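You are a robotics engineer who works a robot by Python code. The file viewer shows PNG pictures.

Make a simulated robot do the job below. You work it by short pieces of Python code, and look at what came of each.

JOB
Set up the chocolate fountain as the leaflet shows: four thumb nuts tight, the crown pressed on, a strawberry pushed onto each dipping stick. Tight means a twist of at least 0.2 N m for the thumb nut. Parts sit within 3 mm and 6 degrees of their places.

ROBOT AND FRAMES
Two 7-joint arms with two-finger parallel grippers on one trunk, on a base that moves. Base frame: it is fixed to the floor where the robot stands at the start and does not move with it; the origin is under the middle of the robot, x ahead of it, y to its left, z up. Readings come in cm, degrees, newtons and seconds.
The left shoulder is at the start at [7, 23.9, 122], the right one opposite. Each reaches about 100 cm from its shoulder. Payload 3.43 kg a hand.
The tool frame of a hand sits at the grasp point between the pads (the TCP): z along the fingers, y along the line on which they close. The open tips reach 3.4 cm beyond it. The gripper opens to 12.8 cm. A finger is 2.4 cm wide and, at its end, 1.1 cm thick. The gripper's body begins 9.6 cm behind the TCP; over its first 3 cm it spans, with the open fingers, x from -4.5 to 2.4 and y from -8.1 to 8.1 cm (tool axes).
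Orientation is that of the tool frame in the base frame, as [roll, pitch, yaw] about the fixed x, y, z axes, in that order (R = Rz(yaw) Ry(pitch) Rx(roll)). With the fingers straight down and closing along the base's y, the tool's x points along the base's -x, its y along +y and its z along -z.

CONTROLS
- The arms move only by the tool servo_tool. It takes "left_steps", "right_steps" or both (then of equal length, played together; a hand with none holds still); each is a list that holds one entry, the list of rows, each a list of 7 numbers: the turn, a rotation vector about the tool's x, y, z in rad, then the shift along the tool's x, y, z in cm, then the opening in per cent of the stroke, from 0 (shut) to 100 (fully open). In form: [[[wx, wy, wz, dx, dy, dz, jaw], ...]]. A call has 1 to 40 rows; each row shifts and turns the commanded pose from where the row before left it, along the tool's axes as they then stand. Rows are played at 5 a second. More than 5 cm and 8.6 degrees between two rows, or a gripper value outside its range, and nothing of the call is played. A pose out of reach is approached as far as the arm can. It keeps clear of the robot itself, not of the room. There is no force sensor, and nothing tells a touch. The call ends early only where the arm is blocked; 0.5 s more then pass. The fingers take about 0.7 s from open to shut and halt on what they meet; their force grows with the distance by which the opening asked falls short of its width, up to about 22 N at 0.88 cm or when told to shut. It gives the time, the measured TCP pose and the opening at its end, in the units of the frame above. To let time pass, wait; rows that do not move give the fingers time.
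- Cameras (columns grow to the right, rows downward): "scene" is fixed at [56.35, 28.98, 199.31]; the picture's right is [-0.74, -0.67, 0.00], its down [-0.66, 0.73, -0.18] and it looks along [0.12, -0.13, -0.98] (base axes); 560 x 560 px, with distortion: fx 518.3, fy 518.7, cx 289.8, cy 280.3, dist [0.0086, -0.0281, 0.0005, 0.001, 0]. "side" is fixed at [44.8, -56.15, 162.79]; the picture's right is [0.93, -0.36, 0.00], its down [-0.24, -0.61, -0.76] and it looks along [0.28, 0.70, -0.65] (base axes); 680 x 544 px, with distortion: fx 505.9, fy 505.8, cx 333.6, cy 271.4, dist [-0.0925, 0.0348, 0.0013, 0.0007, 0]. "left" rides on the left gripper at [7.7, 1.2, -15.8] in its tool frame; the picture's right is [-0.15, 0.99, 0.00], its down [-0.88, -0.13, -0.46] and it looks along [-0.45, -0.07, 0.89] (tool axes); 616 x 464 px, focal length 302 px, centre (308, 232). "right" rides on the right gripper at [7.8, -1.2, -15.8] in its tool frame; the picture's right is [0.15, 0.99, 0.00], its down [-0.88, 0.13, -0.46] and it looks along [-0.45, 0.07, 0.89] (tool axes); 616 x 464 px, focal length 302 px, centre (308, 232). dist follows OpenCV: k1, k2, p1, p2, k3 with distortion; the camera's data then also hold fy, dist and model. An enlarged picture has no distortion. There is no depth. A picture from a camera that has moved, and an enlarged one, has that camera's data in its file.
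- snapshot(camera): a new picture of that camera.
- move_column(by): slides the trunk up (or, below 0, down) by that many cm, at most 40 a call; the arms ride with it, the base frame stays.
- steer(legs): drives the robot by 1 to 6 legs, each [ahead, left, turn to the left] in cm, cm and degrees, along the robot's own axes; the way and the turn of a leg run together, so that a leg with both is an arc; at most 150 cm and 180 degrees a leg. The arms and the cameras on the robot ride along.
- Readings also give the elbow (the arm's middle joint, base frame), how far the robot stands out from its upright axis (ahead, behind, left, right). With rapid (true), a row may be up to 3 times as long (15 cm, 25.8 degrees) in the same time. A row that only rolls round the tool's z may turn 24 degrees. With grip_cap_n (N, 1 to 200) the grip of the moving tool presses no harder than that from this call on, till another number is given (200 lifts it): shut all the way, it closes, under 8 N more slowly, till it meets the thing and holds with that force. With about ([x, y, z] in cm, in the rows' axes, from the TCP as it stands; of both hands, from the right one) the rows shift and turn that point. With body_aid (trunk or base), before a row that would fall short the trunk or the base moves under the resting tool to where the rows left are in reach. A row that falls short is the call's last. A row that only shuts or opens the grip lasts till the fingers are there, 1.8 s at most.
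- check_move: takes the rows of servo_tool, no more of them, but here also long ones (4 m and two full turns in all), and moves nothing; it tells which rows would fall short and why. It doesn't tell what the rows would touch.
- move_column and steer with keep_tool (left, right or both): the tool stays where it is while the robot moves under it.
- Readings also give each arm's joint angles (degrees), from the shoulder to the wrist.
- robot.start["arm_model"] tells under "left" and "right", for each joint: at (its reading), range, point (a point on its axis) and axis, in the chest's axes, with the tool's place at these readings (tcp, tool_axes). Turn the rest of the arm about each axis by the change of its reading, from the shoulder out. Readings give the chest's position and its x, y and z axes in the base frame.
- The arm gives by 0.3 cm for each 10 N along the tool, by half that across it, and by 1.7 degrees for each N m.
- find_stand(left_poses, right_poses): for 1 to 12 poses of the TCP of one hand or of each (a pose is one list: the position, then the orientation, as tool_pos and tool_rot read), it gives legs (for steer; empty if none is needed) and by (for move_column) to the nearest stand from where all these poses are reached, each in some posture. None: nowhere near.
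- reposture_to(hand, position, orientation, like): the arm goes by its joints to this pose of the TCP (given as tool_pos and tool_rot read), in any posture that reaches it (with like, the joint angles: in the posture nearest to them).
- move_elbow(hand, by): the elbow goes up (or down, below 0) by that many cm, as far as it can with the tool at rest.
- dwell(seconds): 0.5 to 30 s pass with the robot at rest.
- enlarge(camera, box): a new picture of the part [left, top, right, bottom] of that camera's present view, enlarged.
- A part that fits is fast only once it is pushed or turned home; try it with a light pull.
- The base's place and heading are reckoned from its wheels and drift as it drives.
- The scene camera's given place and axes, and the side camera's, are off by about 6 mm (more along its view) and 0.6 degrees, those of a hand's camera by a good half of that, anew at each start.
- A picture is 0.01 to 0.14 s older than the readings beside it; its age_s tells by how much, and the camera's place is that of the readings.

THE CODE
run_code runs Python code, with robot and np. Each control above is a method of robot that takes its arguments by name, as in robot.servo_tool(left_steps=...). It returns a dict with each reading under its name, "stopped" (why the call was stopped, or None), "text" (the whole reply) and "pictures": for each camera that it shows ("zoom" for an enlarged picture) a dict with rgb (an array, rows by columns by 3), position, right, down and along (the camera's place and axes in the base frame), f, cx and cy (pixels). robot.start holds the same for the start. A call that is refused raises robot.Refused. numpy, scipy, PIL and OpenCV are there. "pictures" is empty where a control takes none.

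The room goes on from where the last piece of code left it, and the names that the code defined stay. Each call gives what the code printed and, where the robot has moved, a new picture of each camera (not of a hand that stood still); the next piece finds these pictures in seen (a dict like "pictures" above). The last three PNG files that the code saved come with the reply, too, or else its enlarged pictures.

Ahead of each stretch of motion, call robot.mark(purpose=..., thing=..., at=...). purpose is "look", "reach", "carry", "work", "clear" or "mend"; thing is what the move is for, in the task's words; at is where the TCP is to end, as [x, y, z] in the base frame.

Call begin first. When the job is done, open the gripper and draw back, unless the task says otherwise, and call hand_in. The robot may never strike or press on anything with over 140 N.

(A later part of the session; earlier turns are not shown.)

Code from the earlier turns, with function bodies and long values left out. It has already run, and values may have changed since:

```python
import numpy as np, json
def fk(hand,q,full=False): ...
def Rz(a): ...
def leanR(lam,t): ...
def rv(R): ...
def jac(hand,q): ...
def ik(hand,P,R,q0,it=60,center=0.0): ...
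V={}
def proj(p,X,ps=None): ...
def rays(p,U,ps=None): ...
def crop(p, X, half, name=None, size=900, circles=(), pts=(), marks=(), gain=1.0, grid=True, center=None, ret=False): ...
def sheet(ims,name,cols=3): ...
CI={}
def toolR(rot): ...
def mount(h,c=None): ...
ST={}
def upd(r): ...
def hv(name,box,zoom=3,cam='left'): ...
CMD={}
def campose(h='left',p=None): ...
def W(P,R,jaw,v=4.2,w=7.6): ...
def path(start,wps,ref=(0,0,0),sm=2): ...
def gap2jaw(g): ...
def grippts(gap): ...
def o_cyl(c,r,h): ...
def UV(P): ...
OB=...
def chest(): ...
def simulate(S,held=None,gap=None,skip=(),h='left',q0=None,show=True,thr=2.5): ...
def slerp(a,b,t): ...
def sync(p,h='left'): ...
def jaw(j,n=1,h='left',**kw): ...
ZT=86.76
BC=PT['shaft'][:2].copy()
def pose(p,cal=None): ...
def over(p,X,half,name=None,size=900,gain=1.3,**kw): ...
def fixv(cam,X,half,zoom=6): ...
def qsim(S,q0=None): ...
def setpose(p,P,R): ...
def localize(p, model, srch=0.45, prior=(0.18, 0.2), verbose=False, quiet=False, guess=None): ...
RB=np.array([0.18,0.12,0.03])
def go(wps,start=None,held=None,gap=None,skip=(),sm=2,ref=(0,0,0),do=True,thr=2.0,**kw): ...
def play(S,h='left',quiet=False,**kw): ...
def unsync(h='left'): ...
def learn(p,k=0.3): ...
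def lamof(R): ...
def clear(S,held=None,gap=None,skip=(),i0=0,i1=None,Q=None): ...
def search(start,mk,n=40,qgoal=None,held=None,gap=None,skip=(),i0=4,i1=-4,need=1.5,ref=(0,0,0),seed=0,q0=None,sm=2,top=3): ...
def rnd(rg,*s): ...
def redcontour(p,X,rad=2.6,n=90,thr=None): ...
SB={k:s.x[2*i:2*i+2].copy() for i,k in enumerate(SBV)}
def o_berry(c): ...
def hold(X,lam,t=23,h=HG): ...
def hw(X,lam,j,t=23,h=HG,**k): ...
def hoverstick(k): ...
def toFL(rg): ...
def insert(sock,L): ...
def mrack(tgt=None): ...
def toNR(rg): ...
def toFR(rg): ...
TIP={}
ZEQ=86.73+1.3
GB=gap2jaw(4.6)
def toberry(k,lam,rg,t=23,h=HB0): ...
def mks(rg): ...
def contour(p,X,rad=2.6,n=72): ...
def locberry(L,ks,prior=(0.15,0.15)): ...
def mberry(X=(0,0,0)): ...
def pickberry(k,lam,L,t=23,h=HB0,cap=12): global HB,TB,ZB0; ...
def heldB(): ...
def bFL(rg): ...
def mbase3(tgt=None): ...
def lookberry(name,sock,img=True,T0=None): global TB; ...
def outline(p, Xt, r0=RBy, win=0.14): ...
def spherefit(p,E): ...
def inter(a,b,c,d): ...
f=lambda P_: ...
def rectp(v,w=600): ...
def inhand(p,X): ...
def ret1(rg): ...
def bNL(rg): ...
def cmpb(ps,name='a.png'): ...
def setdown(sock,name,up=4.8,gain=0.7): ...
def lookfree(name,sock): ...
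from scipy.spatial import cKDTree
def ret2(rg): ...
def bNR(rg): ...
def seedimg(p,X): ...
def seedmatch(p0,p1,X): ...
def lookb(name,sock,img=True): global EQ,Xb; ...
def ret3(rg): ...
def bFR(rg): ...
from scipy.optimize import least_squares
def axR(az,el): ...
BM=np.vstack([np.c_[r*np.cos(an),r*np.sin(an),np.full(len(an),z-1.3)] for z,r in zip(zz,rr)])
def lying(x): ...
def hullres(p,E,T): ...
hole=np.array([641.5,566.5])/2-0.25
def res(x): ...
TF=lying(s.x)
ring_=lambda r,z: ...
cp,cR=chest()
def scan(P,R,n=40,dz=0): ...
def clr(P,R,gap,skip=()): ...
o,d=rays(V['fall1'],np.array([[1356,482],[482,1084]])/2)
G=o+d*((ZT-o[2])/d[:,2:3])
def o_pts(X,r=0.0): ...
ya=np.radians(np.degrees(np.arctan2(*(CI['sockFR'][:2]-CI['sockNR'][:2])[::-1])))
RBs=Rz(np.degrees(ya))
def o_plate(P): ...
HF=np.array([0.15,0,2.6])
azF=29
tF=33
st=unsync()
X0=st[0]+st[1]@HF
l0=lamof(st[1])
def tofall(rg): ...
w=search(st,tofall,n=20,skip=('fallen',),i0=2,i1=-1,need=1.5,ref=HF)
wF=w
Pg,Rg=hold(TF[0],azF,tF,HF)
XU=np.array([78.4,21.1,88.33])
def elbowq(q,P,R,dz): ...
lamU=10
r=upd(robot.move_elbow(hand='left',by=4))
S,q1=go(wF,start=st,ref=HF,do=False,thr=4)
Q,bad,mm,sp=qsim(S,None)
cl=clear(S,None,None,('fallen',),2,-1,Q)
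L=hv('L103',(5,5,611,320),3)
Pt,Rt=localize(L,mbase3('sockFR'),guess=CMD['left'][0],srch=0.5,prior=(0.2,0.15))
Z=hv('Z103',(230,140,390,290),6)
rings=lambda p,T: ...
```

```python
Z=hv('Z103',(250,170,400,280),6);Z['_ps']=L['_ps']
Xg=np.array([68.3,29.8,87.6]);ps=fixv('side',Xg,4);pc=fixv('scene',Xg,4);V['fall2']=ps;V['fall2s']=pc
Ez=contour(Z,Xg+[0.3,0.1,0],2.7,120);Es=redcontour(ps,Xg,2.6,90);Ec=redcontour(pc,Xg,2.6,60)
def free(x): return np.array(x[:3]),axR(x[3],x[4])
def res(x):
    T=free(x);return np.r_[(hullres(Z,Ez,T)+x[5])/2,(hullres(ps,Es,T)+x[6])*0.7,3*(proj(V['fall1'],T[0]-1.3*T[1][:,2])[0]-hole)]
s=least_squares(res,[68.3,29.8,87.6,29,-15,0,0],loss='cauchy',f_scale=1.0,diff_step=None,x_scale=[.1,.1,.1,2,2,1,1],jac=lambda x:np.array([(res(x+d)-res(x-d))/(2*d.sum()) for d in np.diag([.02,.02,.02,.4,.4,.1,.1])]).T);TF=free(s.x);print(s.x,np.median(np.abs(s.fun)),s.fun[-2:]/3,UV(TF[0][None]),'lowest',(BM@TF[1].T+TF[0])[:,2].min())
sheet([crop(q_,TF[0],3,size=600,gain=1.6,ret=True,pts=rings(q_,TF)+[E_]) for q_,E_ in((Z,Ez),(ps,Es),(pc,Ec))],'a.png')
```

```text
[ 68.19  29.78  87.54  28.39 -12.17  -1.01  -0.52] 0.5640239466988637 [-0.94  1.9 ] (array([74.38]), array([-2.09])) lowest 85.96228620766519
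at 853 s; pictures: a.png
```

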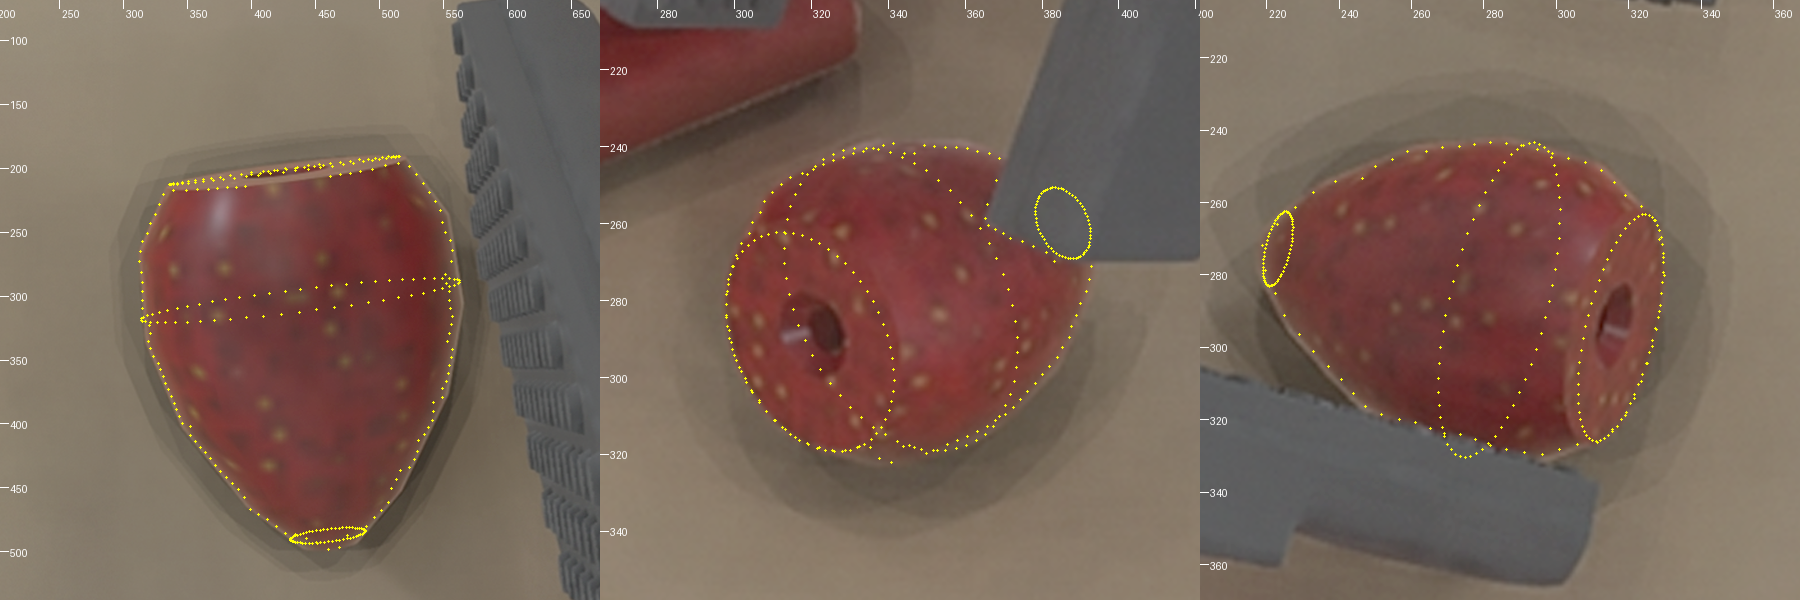

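```python
ZTAB=85.96
def o_plate(P):
    q=np.abs((P-np.r_[BC,86.8])@RBs)-[12.1,12.1,0.8];return np.linalg.norm(np.maximum(q,0),axis=1)+np.minimum(q.max(1),0)
OB['plate']=o_plate;OB['fallen']=o_pts(BM@TF[1].T+TF[0])
OB['table']=lambda P:np.maximum(P[:,2]-ZTAB,52-UV(P)[0])
OB['tray']=lambda P:np.maximum.reduce([P[:,2]-ZT,52-UV(P)[0],UV(P)[1]+8.6])
Xk=np.array([[*CI['sockFR'][:2],89.52]]);print(UV(Xk))
learn(L,0.6);sync(L);azF=28.4;tF=33
Pg,Rg=hold(TF[0]+[0,0,0.03],azF,tF,HF)
robot.mark(purpose='mend',thing='strawberry',at=[float(v) for v in Pg])
S=path(CMD['left'],[W(Pg+[0,0,2.9],Rg,gap2jaw(4.4),v=0.8),W(Pg+[0,0,1.2],Rg,gap2jaw(4.3),v=0.9),W(Pg+[0,0,0.0],Rg,gap2jaw(4.1),v=0.6)],sm=1);simulate(S,thr=2.5)
cl=clear(S,None,None,('table',),0,None,qsim(S,None)[0]);print(cl)
```

```text
(array([76.56]), array([4.13]))
actual-raw [ 0.16  0.13 -0.08] [ 0.1   0.11 -0.15]
sync [ 0.16  0.13 -0.08] [ 0.1   0.11 -0.15]
rows 7 ikerr 0.01 margins [ 89  79  32  61  50  32 136] qend [  77   66 -115   78  114  -80   32] elbow [ 54.  39. 130.] 
  near: [('fing', 'table', 0.21, 7), ('fing', 'fallen', 0.49, 7), ('fing', 'plate', 0.99, 7), ('fing', 'sFR', 1.05, 6), ('fing', 'kFR', 1.51, 3), ('body', 'leaf', 2.15, 7), ('arm', 'leaf', 4.4, 7)]
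(np.float64(0.49153276059671586), 'fallen', 7)
at 853 s; pictures: none, as the robot has not moved
```

```python
play(S)
def fitfall(name,T0,dof=(0,1,2)):
    global L,Z
    L=hv('L'+name,(5,5,611,320),3);Pt,Rt=localize(L,mbase3('sockFR'),guess=CMD['left'][0],srch=0.4,prior=(0.18,0.12));print(Pt-CMD['left'][0],np.degrees(rv(Rt@CMD['left'][1].T)))
    Z=hv('Z'+name,(230,150,390,285),6);Z['_ps']=L['_ps'];print('berry in tool',Rt.T@(T0[0]-Pt),'tips above table',min((grippts(ST['left_finger_gap'])['fing']@Rt.T+Pt)[:,2])-ZTAB)
    ps=fixv('side',T0[0],4)
    sheet([crop(q_,T0[0],3.5,size=700,gain=1.6,ret=True,pts=rings(q_,T0)) for q_ in (Z,ps)],'a.png',cols=2);return Pt,Rt
Pt,Rt=fitfall('104',TF)
```

```text
t 855.1 cmd [69.55 30.51 89.67] read-cmd [ 0.35  0.03 -0.11] [-0.17  0.14 -0.05] cam-cmd [ 0.3  -0.02  0.07] [-0.09  0.22 -0.09] gap 4.12 
  q [76.5, 65.7, -114.8, 77.5, 113.6, -79.7, 31.4] elbow [53.7, 38.65, 130.33] chest [28.07, -22.88, 136.06]
track d [ 0.02  0.05 -0.01] [-0.04 -0.01 -0.01] sd [0.05 0.04 0.06 0.12 0.12 0.12] le:rim 17/0.31 le:rimI 17/0.10
[ 0.05 -0.1  -0.01] [-0.09  0.19 -0.06]
berry in tool [0.13 0.11 2.61] tips above table 0.19557645787958222
at 855 s; pictures: scene, left, side, a.png
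```

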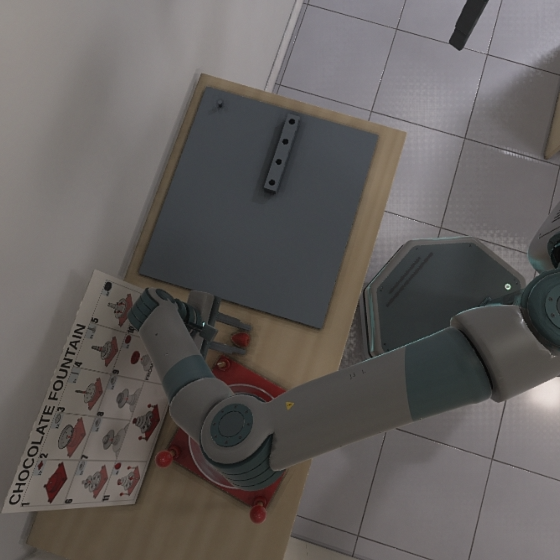

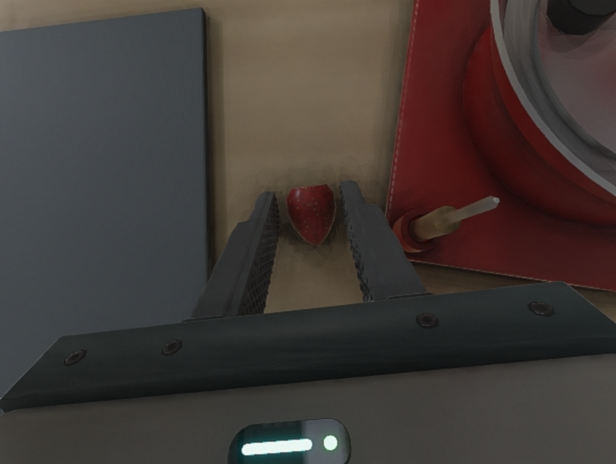

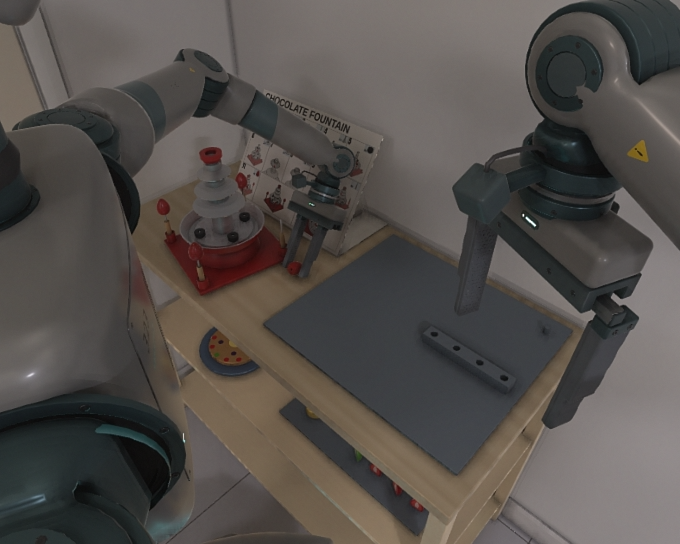

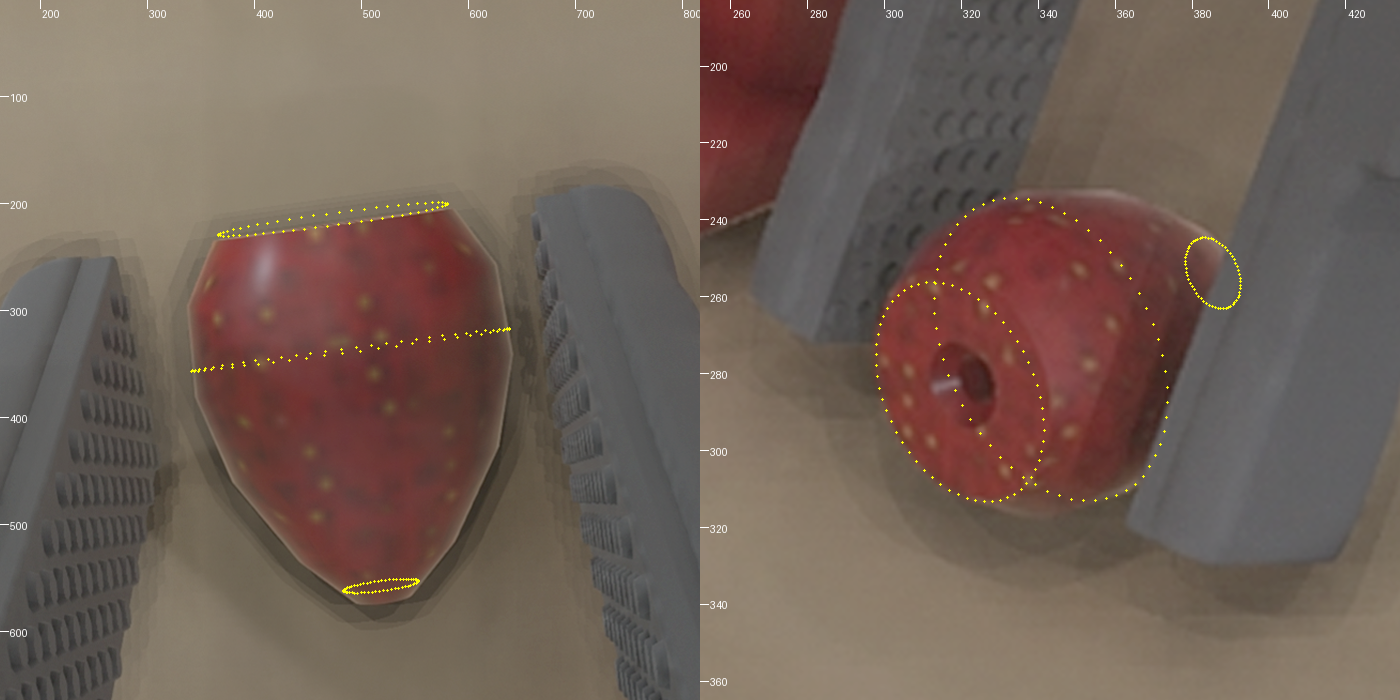

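```python
jaw(0,2,grip_cap_n=6)
Z0=hv('Zg0',(230,150,390,285),6)
P,R,j=CMD['left'];play(path(CMD['left'],[W(P+[0,0,1.2],R,0,v=0.5)],sm=1))
Z1=hv('Zg1',(230,150,390,285),6)
print(seedmatch(Z0,Z1,HF+[-0.3,0,0]),ST['left_finger_gap'])
def cmp2(ps,X,half=2.7,size=500):
    return [crop(p,X,p['f']*half/20,size=size,center=proj(p,X,mount('left'))[0],gain=1.7,ret=True,grid=False,pts=[proj(p,X,mount('left'))]) for p in ps]
sheet(cmp2([V['Z104'],Z0,Z1],HF),'a.png')
```

```text
gap 3.08 None
t 857.6 cmd [69.55 30.51 90.87] read-cmd [ 0.11 -0.02  0.21] [-0.17  0.14  0.05] cam-cmd [ 0.18 -0.06  0.29] [-0.04  0.11 -0.12] gap 3.08 
  q [77.8, 66.8, -114.2, 79.0, 113.0, -81.0, 32.4] elbow [53.25, 39.11, 130.61] chest [28.05, -22.88, 136.05]
(np.float64(0.99995956519536), np.float64(-0.039125754802534767), array([0., 0.]), np.float64(0.9810684323310852)) 3.08
at 858 s; pictures: scene, left, side, a.png
```

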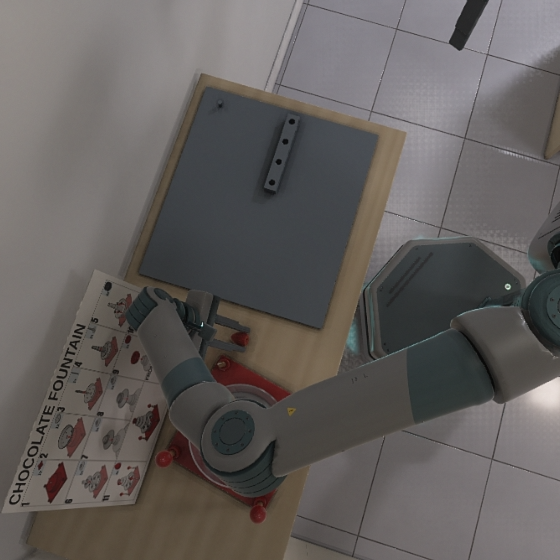

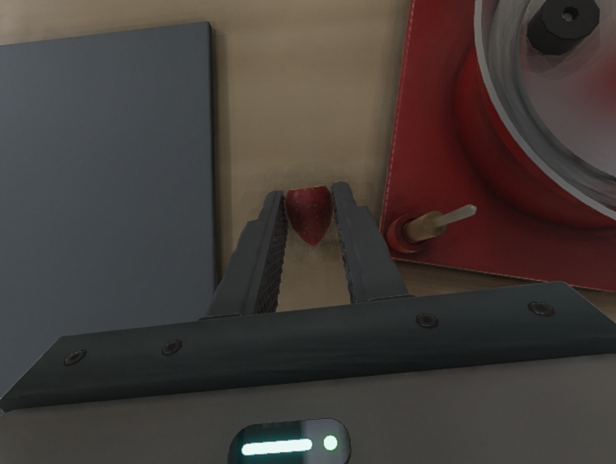

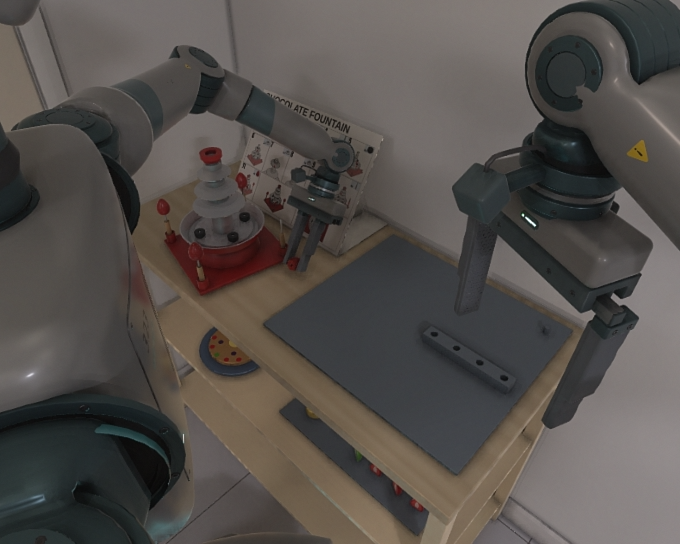

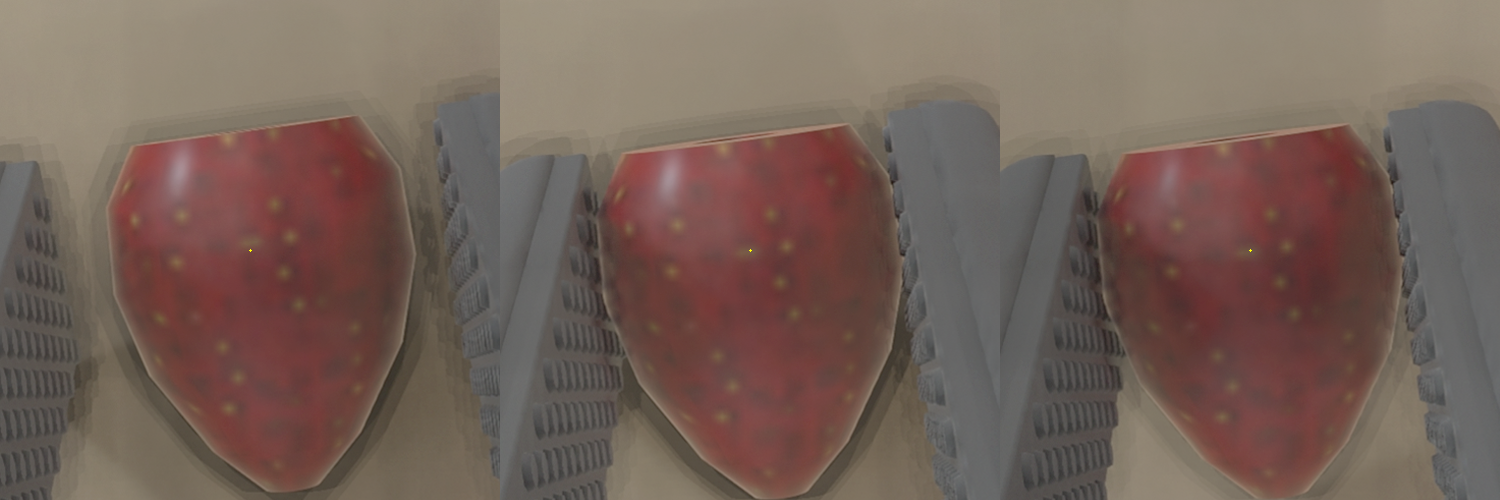

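```python
OB.pop('fallen');HF=np.array([0.06,0,2.6]);st=unsync();X0=st[0]+st[1]@HF;print(X0)
RF=leanR(azF,tF).T@axR(azF,-14.5);hbF=BM[::23]@RF.T+HF
def stand(rg):
    a=rnd(rg,3,2,10,8);XU=np.array([79+a[0],18.5+a[1],0]);lamU=10+a[2];M=(X0+XU)/2
    w=[hw(X0+[0.3,-0.8,1.2],azF,0,tF-4,HF,v=0.8,w=5),hw([M[0],M[1]-1,90.3],(azF+lamU)/2+a[3],0,-10,HF,w=6.5),hw(XU+[0,0,90.2],lamU,0,-52,HF,w=6.5),hw(XU+[0,0,89.1],lamU,0,-58,HF,v=0.6,w=4)]
    for x in w: x['XU']=XU;x['lam']=lamU
    return w
w=search(st,stand,n=40,held=hbF,gap=3.1,skip=('table','tray'),i0=3,i1=None,need=2.2,ref=HF);XU,lamU=w[0]['XU'],w[0]['lam'];print(XU,lamU)
S,q=go(w,start=st,held=hbF,gap=3.1,ref=HF,do=False,thr=5)
Q=qsim(S,None)[0];cp,cR=chest()
for i in range(0,len(S),3): print(i,Q[i].round().astype(int),(fk('left',Q[i],True)[2]@cR.T+cp)[[3,5]].round().tolist())
```

```text
[68.2  29.76 88.76]
cost 10.0 rows 19 [  60   61 -120  125  -17  -83  124] [86 73 27 15 51 32 48] [ 3  2  1  6 10  4  9] (np.float64(3.274144706763608), 'sFR', 3)
[79.69 18.03  0.  ] 19.94419871578422
rows 19 ikerr 0.01 margins [86 73 27 15 51 32 48] qend [  60   61 -120  125  -17  -83  124] elbow [ 54.  37. 123.] 
  near: [('held', 'tray', 0.81, 19), ('fing', 'tray', 0.95, 19), ('held', 'table', 1.21, 0), ('fing', 'table', 1.44, 0), ('fing', 'plate', 1.85, 0), ('fing', 'sFR', 1.92, 0), ('fing', 'kFR', 2.16, 0), ('body', 'leaf', 2.84, 0), ('cam', 'tray', 2.99, 19), ('held', 'plate', 3.32, 0), ('body', 'kFR', 3.7, 0), ('cam', 'table', 3.79, 19), ('held', 'sFR', 3.83, 0), ('arm', 'crown', 4.43, 19), ('held', 'kFR', 4.43, 0), ('arm', 'leaf', 5.09, 0), ('arm', 'tower', 5.72, 19), ('arm', 'tierS', 6.44, 19)]
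every row is in reach
0 [  78   67 -114   79  113  -81   32] [[53.0, 39.0, 131.0], [81.0, 37.0, 111.0]]
3 [  80   69 -114   86  108  -77   39] [[52.0, 40.0, 132.0], [79.0, 35.0, 113.0]]
6 [  84   74 -115  104   89  -65   59] [[49.0, 41.0, 133.0], [75.0, 28.0, 116.0]]
9 [  83   74 -116  118   61  -61   86] [[49.0, 41.0, 133.0], [70.0, 21.0, 116.0]]
12 [  77   71 -117  127   30  -65  105] [[50.0, 41.0, 131.0], [65.0, 16.0, 114.0]]
15 [  68   66 -119  128    1  -75  117] [[52.0, 39.0, 127.0], [61.0, 12.0, 109.0]]
18 [  61   61 -120  125  -16  -83  123] [[54.0, 37.0, 123.0], [59.0, 11.0, 103.0]]
at 858 s; pictures: scene, side
```

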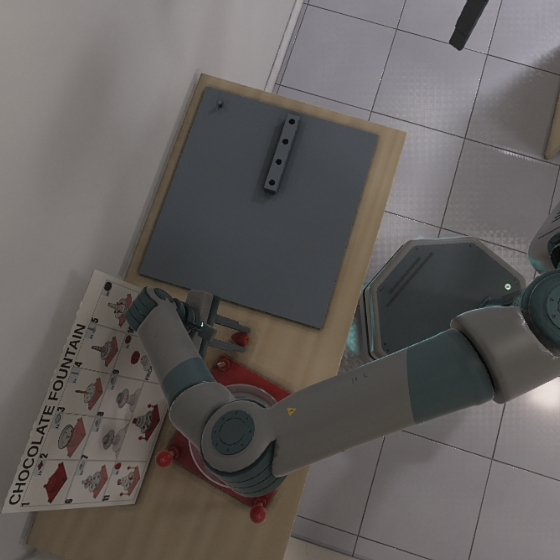

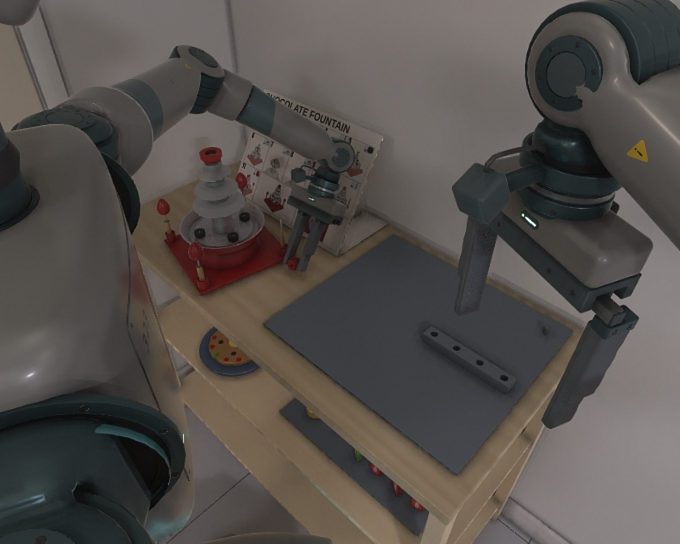

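```python
robot.mark(purpose='mend',thing='strawberry',at=[float(v) for v in hold(XU+[0,0,88.3],lamU,-58,HF)[0]])
k=14;play(S[:k+1]);print(Q[k].round())
Q2,bad,mm,sp=qsim(S[k:],None);cl=clear(S[k:],hbF,3.1,('tray','table'),0,None,Q2);print(cl,bad,mm)
Z2=hv('Zg2',(230,150,390,285),6);sm_=seedmatch(Z0,Z2,HF+[-0.3,0,0]);print(sm_)
if cl[0]>2.2 and abs(sm_[0]-1)<0.01 and ST['left_finger_gap']>2.9:
    play(S[k:]);Z2=hv('Zg2',(230,150,390,285),6);print(seedmatch(Z0,Z2,HF+[-0.3,0,0]))
Xn=CMD['left'][0]+CMD['left'][1]@HF;ps=fixv('side',Xn,5);pc=fixv('scene',Xn,5)
sheet(cmp2([Z2],HF,half=4,size=600)+[crop(q_,Xn,4.5,size=600,gain=1.6,ret=True,marks=[Xn,[*Xn[:2],86.73]]) for q_ in (ps,pc)],'a.png')
```

```text
t 860.9 cmd [76.47 18.9  92.28] read-cmd [0.05 0.06 0.21] [-0.43 -0.18 -0.04] cam-cmd [ 0.16 -0.03  0.19] [-0.45 -0.12  0.1 ] gap 3.08 
  q [72.8, 68.4, -119.7, 129.7, 10.1, -71.2, 114.5] elbow [51.41, 40.02, 129.0] chest [28.1, -22.95, 135.8]
[  71.   68. -118.  129.   10.  -71.  114.]
(np.float64(3.619002667423679), 'crown', 5) 0.008532560967724674 [ 97.2   78.6   25.01  14.3  146.8   31.38  47.39]
(np.float64(1.0004832416772098), np.float64(-0.10032826226103128), array([ 0., -0.]), np.float64(0.957831084728241))
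t 862.2 cmd [77.65 17.29 90.53] read-cmd [0.27 0.13 0.2 ] [0.07 0.13 0.23] cam-cmd [0.17 0.09 0.1 ] [0.08 0.26 0.22] gap 3.07 
  q [61.0, 61.6, -120.6, 125.7, -17.1, -83.8, 123.5] elbow [53.35, 37.31, 123.2] chest [28.09, -22.95, 135.8]
(np.float64(0.9986609285814336), np.float64(-0.07020727703579013), array([ 0., -0.]), np.float64(0.9571706652641296))
at 862 s; pictures: scene, left, side, a.png
```

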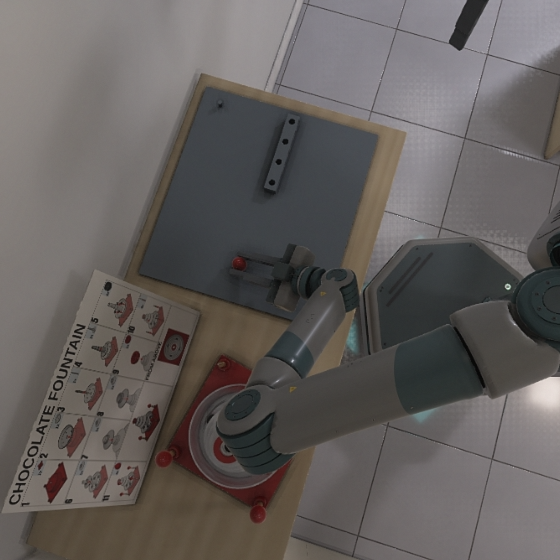

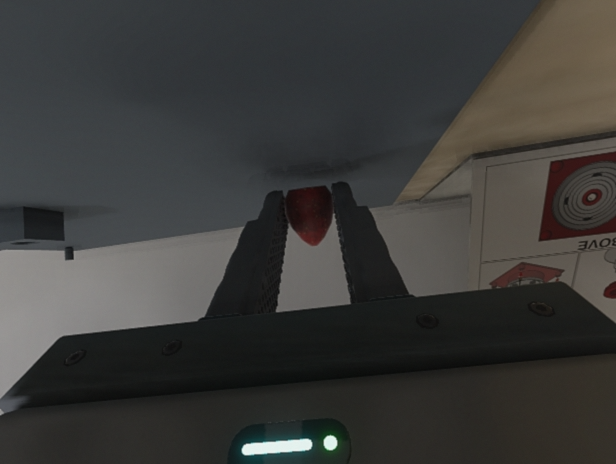

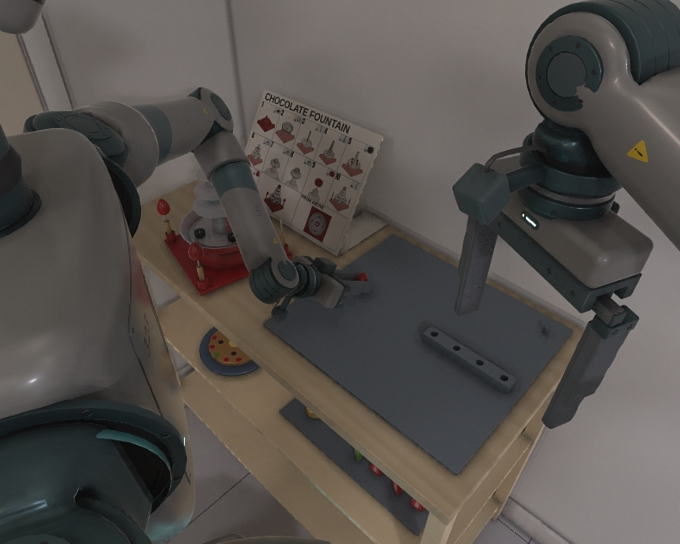

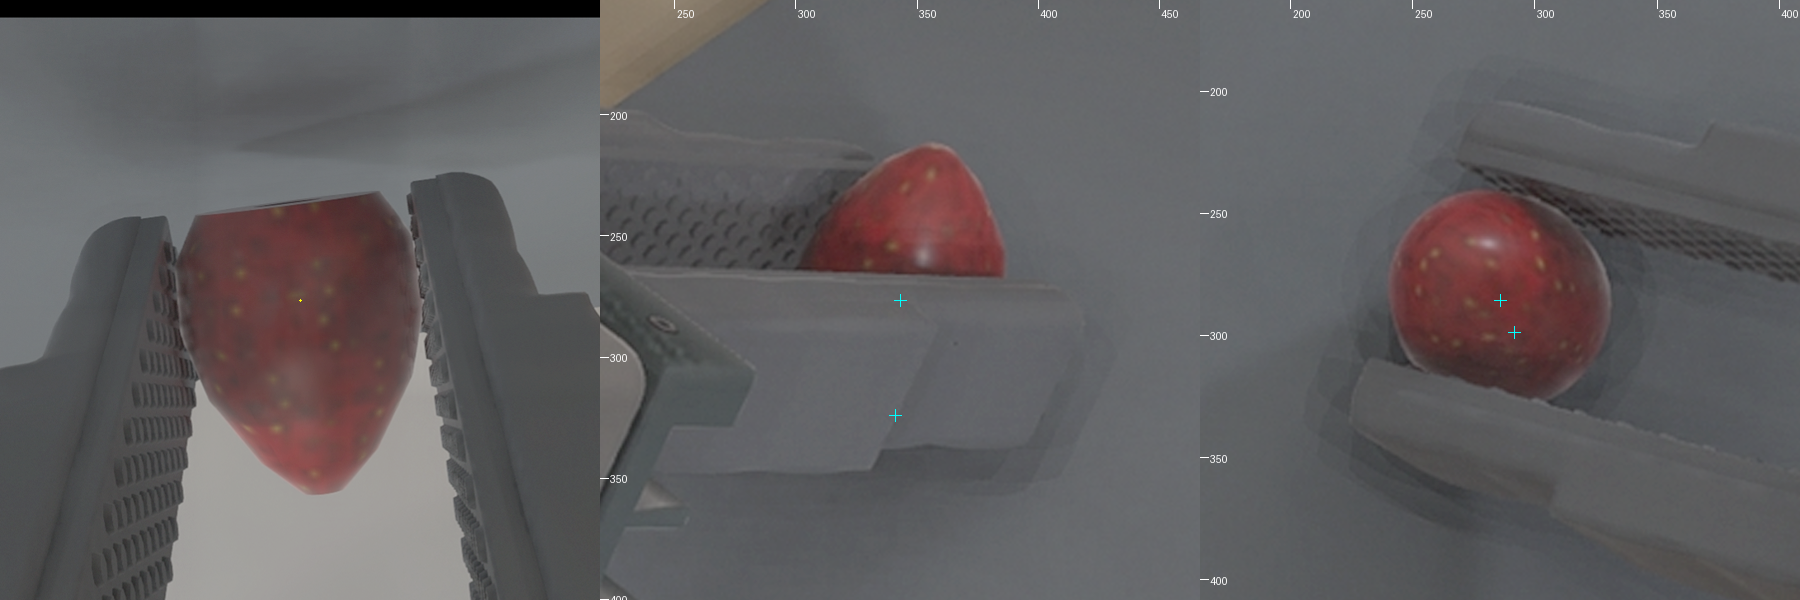

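```python
print(RB)
P,R,j=CMD['left'];play(path(CMD['left'],[W(P+[0,0,-1.0],R,0,v=0.34)],sm=1))
Z3=hv('Zg3',(230,150,390,285),6);print(seedmatch(Z2,Z3,HF+[-0.3,0,0]))
Xn=CMD['left'][0]+CMD['left'][1]@HF;ps=fixv('side',Xn,5)
sheet(cmp2([Z2,Z3],HF,half=3.5,size=600)+[crop(ps,Xn,4.5,size=600,gain=1.6,ret=True,marks=[Xn,[*Xn[:2],86.73]])],'a.png')
```

```text
[0.18 0.12 0.03]
t 863.2 cmd [77.65 17.29 89.53] read-cmd [0.25 0.07 0.19] [0.07 0.13 0.23] cam-cmd [0.27 0.03 0.26] [0.05 0.15 0.25] gap 3.07 
  q [59.9, 60.9, -120.4, 124.3, -17.7, -83.5, 124.3] elbow [53.75, 37.12, 122.72] chest [28.07, -22.95, 135.8]
(np.float64(1.0009414139331725), np.float64(-0.06747128616487988), array([0., 0.]), np.float64(0.9707768559455872))
at 863 s; pictures: scene, left, side, a.png
```

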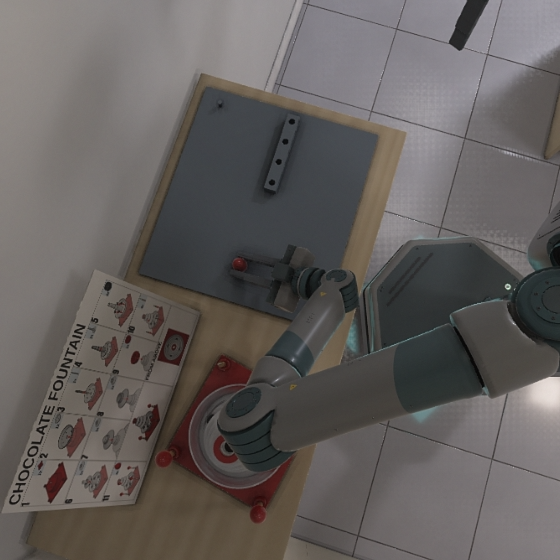

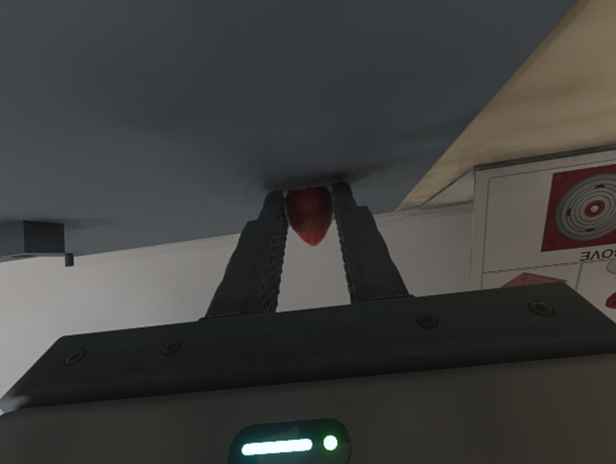

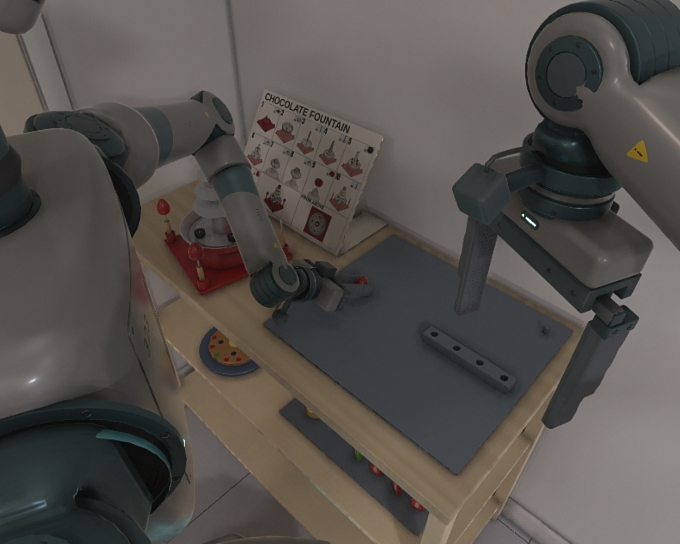

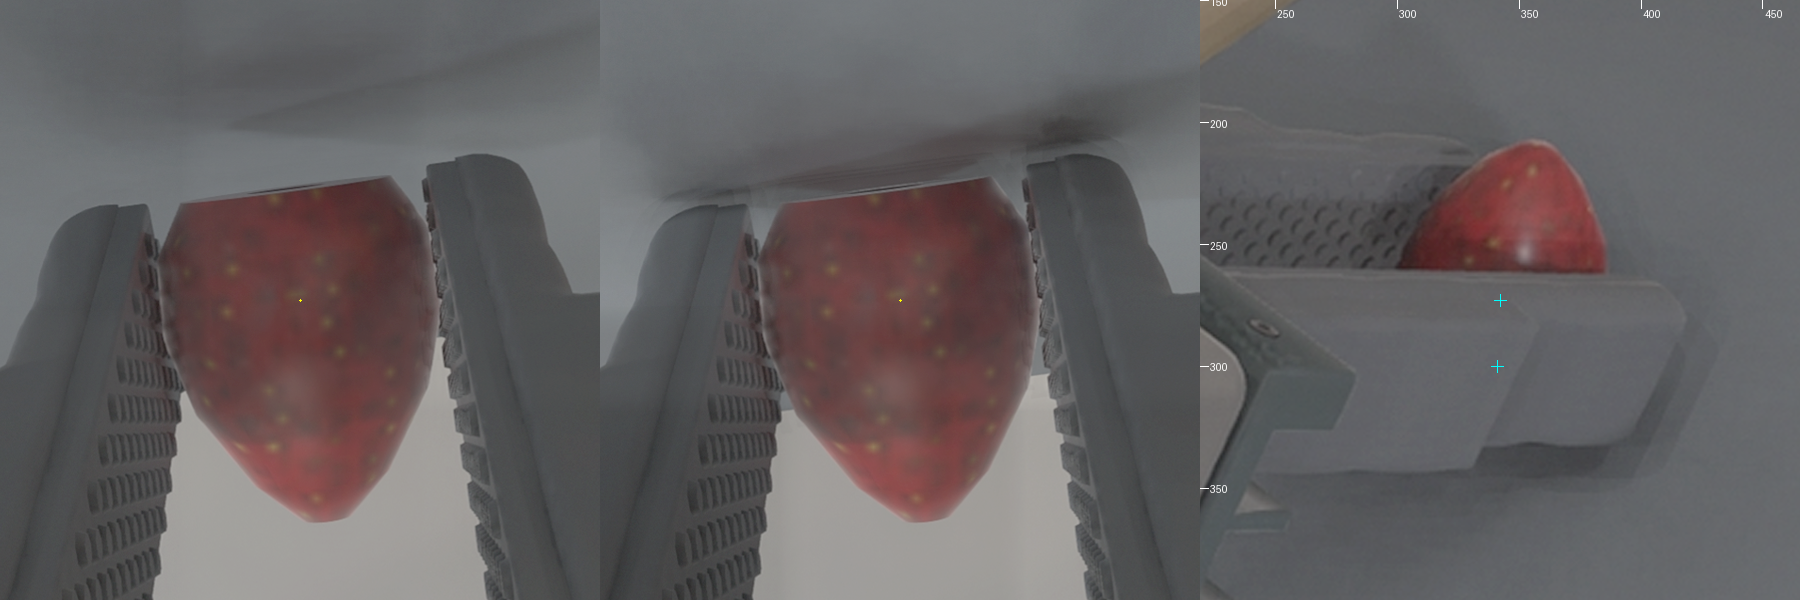

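```python
P,R,j=CMD['left'];play(path(CMD['left'],[W(P+[0,0,-0.13],R,0,v=0.13)],sm=0))
Z4=hv('Zg4',(230,150,390,285),6);print(seedmatch(Z2,Z4,HF+[-0.3,0,0]))
P,R,j=CMD['left'];play([(P,R,0)]+[(P,R,gap2jaw(g)) for g in (3.5,4.2,5.0)])
Z5=hv('Zg5',(230,150,390,285),6)
ps=fixv('side',Xn,5);pc=fixv('scene',Xn,5)
sheet(cmp2([Z4,Z5],HF,half=3.5,size=450)+[crop(q_,Xn,4.5,size=450,gain=1.6,ret=True,marks=[Xn,[*Xn[:2],86.73]]) for q_ in (ps,pc)],'a.png',cols=4)
```

```text
t 863.8 cmd [77.65 17.29 89.4 ] read-cmd [0.08 0.12 0.24] [0.2  0.07 0.3 ] cam-cmd [-0.    0.02  0.3 ] [0.08 0.02 0.27] gap 3.08 
  q [59.6, 60.7, -120.4, 124.2, -17.9, -83.8, 124.4] elbow [53.74, 37.23, 122.6] chest [27.92, -22.98, 135.64]
(np.float64(1.014106556205206), np.float64(0.7255314230232572), array([-0.  , -0.12]), np.float64(0.9050472974777222))
t 864.8 cmd [77.65 17.29 89.4 ] read-cmd [ 0.08 -0.01  0.19] [ 0.15 -0.26  0.24] cam-cmd [ 0.22 -0.12  0.18] [ 0.05 -0.26  0.24] gap 5.0 
  q [59.6, 60.3, -120.9, 123.5, -18.4, -83.8, 125.2] elbow [53.97, 36.84, 122.87] chest [27.95, -22.98, 136.12]
at 865 s; pictures: scene, left, side, a.png
```

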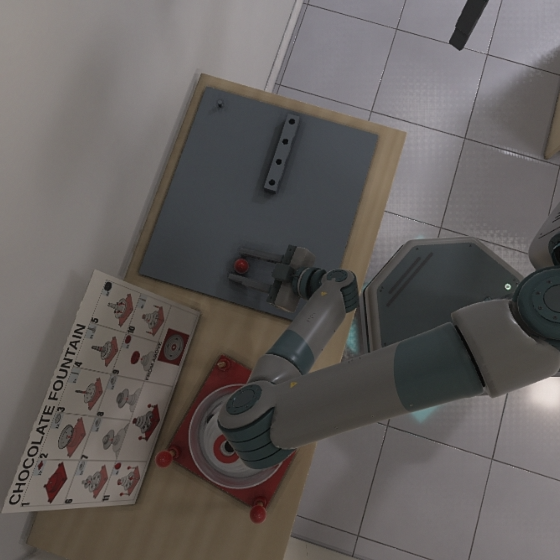

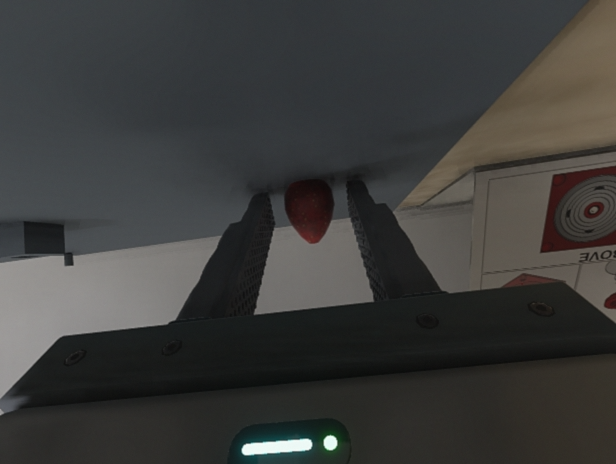

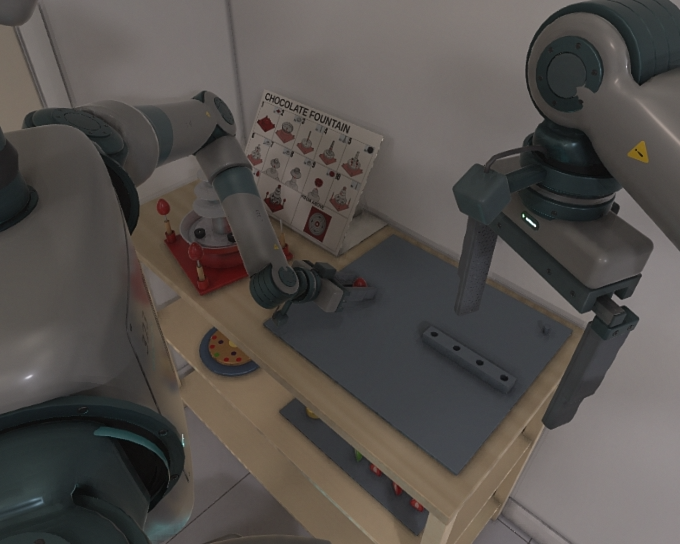

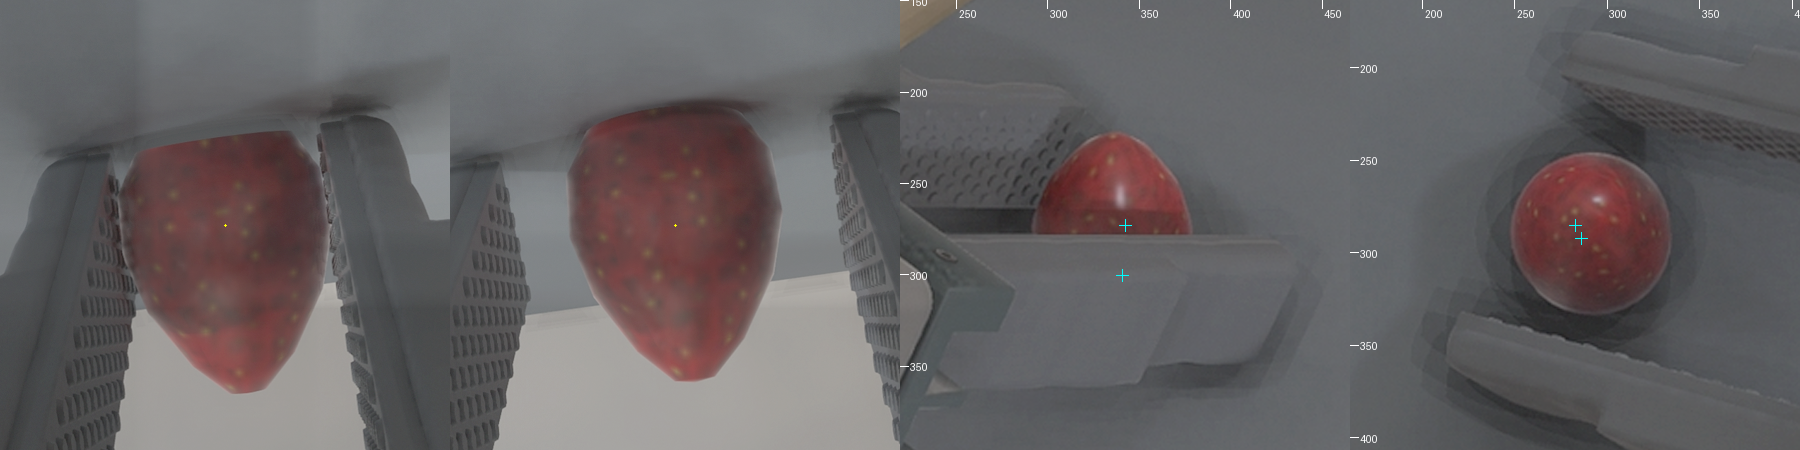

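```python
Ec=redcontour(pc,[*Xn[:2],88.3],2.6,72)
def jacn(f,x,st): return np.array([(f(x+d)-f(x-d))/(2*d.sum()) for d in np.diag(st)]).T
f=lambda x:hullres(pc,Ec,(np.r_[x[:2],ZEQ],np.eye(3)))+x[2]
s=least_squares(f,[*Xn[:2],0],loss='cauchy',jac=lambda x:jacn(f,x,[.02,.02,.1]));print(s.x,np.median(np.abs(s.fun)))
SB['sb3']=s.x[:2].copy();OB['sb3']=o_berry([*SB['sb3'],86.73]);BL=['sb3']
st=unsync();X0=st[0]+st[1]@HF;XB=np.r_[SB['sb3'],ZEQ];print(X0,XB)
HV=np.array([0,0,2.3]);G5=gap2jaw(5.0)
for lamV,tV in ((20,0),(5,0),(-10,0),(5,10),(-10,10)):
    w=[hw(X0+[0,0,0.7],lamU,G5,-55,HF,v=0.5,w=3),hw(XB+[0,0,1.4],(lamU+lamV)/2,G5,-30,HV,w=6.5),hw(XB+[0,0,1.4],lamV,G5,tV,HV,w=6.5)]
    S=path(st,w,ref=HF);print(lamV,tV);q=simulate(S,thr=2.5)
    P,R=hold([*TIP['sockFR'],97],lamV,tV,HV);q2,e,pts=ik('left',cR.T@(P-cp),cR.T@R,q);print('   at FR',[(k,ok,round(float(f_(v@R.T+P).min()),1)) for k,v in grippts(4.6).items() for ok,f_ in OB.items() if f_(v@R.T+P).min()<4.5],q2.round(),(pts@cR.T+cp)[3].round())
```

```text
[79.37 17.93 -0.89] 0.9586866256763864
[79.69 18.03 87.97] [79.37 17.93 88.03]
20 0
rows 12 ikerr 0.00 margins [82 82 25 18 85 32 47] qend [  88   60 -121  105   79  -58   68] elbow [ 58.  37. 134.] 
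  near: [('fing', 'tray', -0.18, 0), ('fing', 'table', 0.62, 0), ('fing', 'sb3', 0.92, 1), ('cam', 'tray', 1.86, 0), ('arm', 'crown', 4.33, 0)]
   at FR [('fing', 'bowl', 1.9), ('fing', 'tierL', 4.5), ('fing', 'kFR', 2.1), ('body', 'tierS', 3.8)] [ 100.   91. -121.  109.   82.  -70.   40.] [ 37.  44. 135.]
5 0
rows 13 ikerr 0.00 margins [78 80 18 18 83 32 47] qend [  92   58 -128  105   81  -55   54] elbow [ 59.  36. 135.] 
  near: [('fing', 'tray', -0.18, 0), ('fing', 'table', 0.62, 0), ('fing', 'sb3', 0.91, 5), ('cam', 'tray', 1.86, 0), ('arm', 'crown', 4.33, 0)]
   at FR [('fing', 'bowl', 2.3), ('fing', 'kFR', 2.1), ('cam', 'crown', 4.0)] [ 109.   91. -130.  109.   82.  -70.   25.] [ 37.  44. 135.]
-10 0
rows 14 ikerr 0.00 margins [73 79 11 18 81 32 47] qend [  97   56 -136  105   83  -50   39] elbow [ 60.  35. 137.] 
  near: [('fing', 'tray', -0.18, 0), ('fing', 'table', 0.62, 0), ('fing', 'sb3', 0.9, 5), ('cam', 'tray', 1.86, 0), ('arm', 'crown', 4.33, 0)]
   at FR [('fing', 'bowl', 2.9), ('fing', 'kFR', 2.1), ('cam', 'tower', 4.0), ('cam', 'crown', 2.7)] [ 120.   91. -140.  109.   82.  -71.   10.] [ 37.  44. 134.]
5 10
rows 14 ikerr 0.00 margins [78 77 19 18 69 32 47] qend [  92   54 -127   96   95  -61   43] elbow [ 62.  34. 135.] 
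  near: [('fing', 'tray', -0.18, 0), ('fing', 'table', 0.62, 0), ('fing', 'sb3', 0.91, 6), ('cam', 'tray', 1.86, 0), ('arm', 'crown', 4.33, 0)]
   at FR [('fing', 'bowl', 2.3), ('fing', 'kFR', 2.1)] [ 107.   84. -131.  102.   91.  -76.   22.] [ 42.  43. 136.]
-10 10
rows 15 ikerr 0.00 margins [73 74 11 18 68 32 47] qend [  96   51 -135   97   96  -58   31] elbow [ 63.  33. 137.] 
  near: [('fing', 'tray', -0.18, 0), ('fing', 'table', 0.62, 0), ('fing', 'sb3', 0.9, 5), ('cam', 'tray', 1.86, 0), ('arm', 'crown', 4.33, 0)]
   at FR [('fing', 'bowl', 2.9), ('fing', 'kFR', 2.1)] [ 116.   82. -141.  104.   89.  -74.   10.] [ 42.  43. 137.]
at 865 s; pictures: none, as the robot has not moved
```

```python
lamV,tV=lamU,5;HV=np.array([0,0,2.36])
robot.mark(purpose='mend',thing='strawberry',at=[float(v) for v in hold(XB,lamV,tV,HV)[0]])
w=[hw(X0+[0,0,0.7],lamU,G5,-55,HF,v=0.5,w=3),hw(XB+[0,0,1.4],lamV,G5,-30,HV,w=6.5),hw(XB+[0,0,1.3],lamV,G5,tV,HV,w=6.5)]
go(w,start=st,ref=HF)
def fitup(name):
    Z=hv(name,(225,130,395,290),6);st_=Z['st'];Pr,Rr=np.array(st_['left_tool_pos']),toolR(st_['left_tool_rot']);Pc,Rc=campose('left',Z)
    P=((Pr+Pc)/2-RB+CMD['left'][0])/2;R=slerp(Rr,Rc,0.5);setpose(Z,P,R)
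    E=contour(Z,XB+[0,0,0.3],2.7,120);f=lambda x:np.r_[(hullres(Z,E,(XB+x[:3],np.eye(3)))+x[3])/2,x[2]/0.05,(x[3]+1.5)/0.5]
    s=least_squares(f,[0,0,0,-1.5],loss='cauchy',jac=lambda x:jacn(f,x,[.02,.02,.02,.1]));print(len(E),s.x,np.median(np.abs(s.fun)))
    setpose(Z,P-s.x[:3],R);Z['_ps']=pose(Z);print('tool-cmd',P-s.x[:3]-CMD['left'][0],'berry in tool',R.T@(XB-P+s.x[:3]))
    ps=fixv('side',XB,4)
    sheet([crop(q_,XB,3.5,size=600,gain=1.6,ret=True,pts=rings(q_,(XB,np.eye(3)))+e_) for q_,e_ in ((Z,[E]),(ps,[]))],'a.png',cols=2);return Z
Z=fitup('Z105')
```

```text
rows 13 ikerr 0.00 margins [82 81 25 18 77 32 47] qend [  88   58 -121  100   87  -60   61] elbow [ 59.  36. 133.] 
  near: [('fing', 'tray', -0.18, 0), ('fing', 'table', 0.62, 0), ('fing', 'sb3', 0.92, 1), ('cam', 'tray', 1.86, 0), ('arm', 'crown', 4.33, 0)]
every row is in reach
t 868.1 cmd [79.57 18.   91.68] read-cmd [0.1  0.08 0.07] [-0.19 -0.07 -0.03] cam-cmd [0.29 0.03 0.25] [-0.17  0.02  0.  ] gap 5.0 
  q [86.9, 59.6, -119.0, 101.2, 86.5, -61.5, 61.7] elbow [58.66, 36.55, 133.13] chest [28.02, -22.98, 135.91]
120 [ 0.05 -0.11 -0.41 -1.59] 1.95637638377365
tool-cmd [-0.04  0.08  0.47] berry in tool [-0.17 -0.07  4.13]
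at 868 s; pictures: scene, left, side, a.png
```

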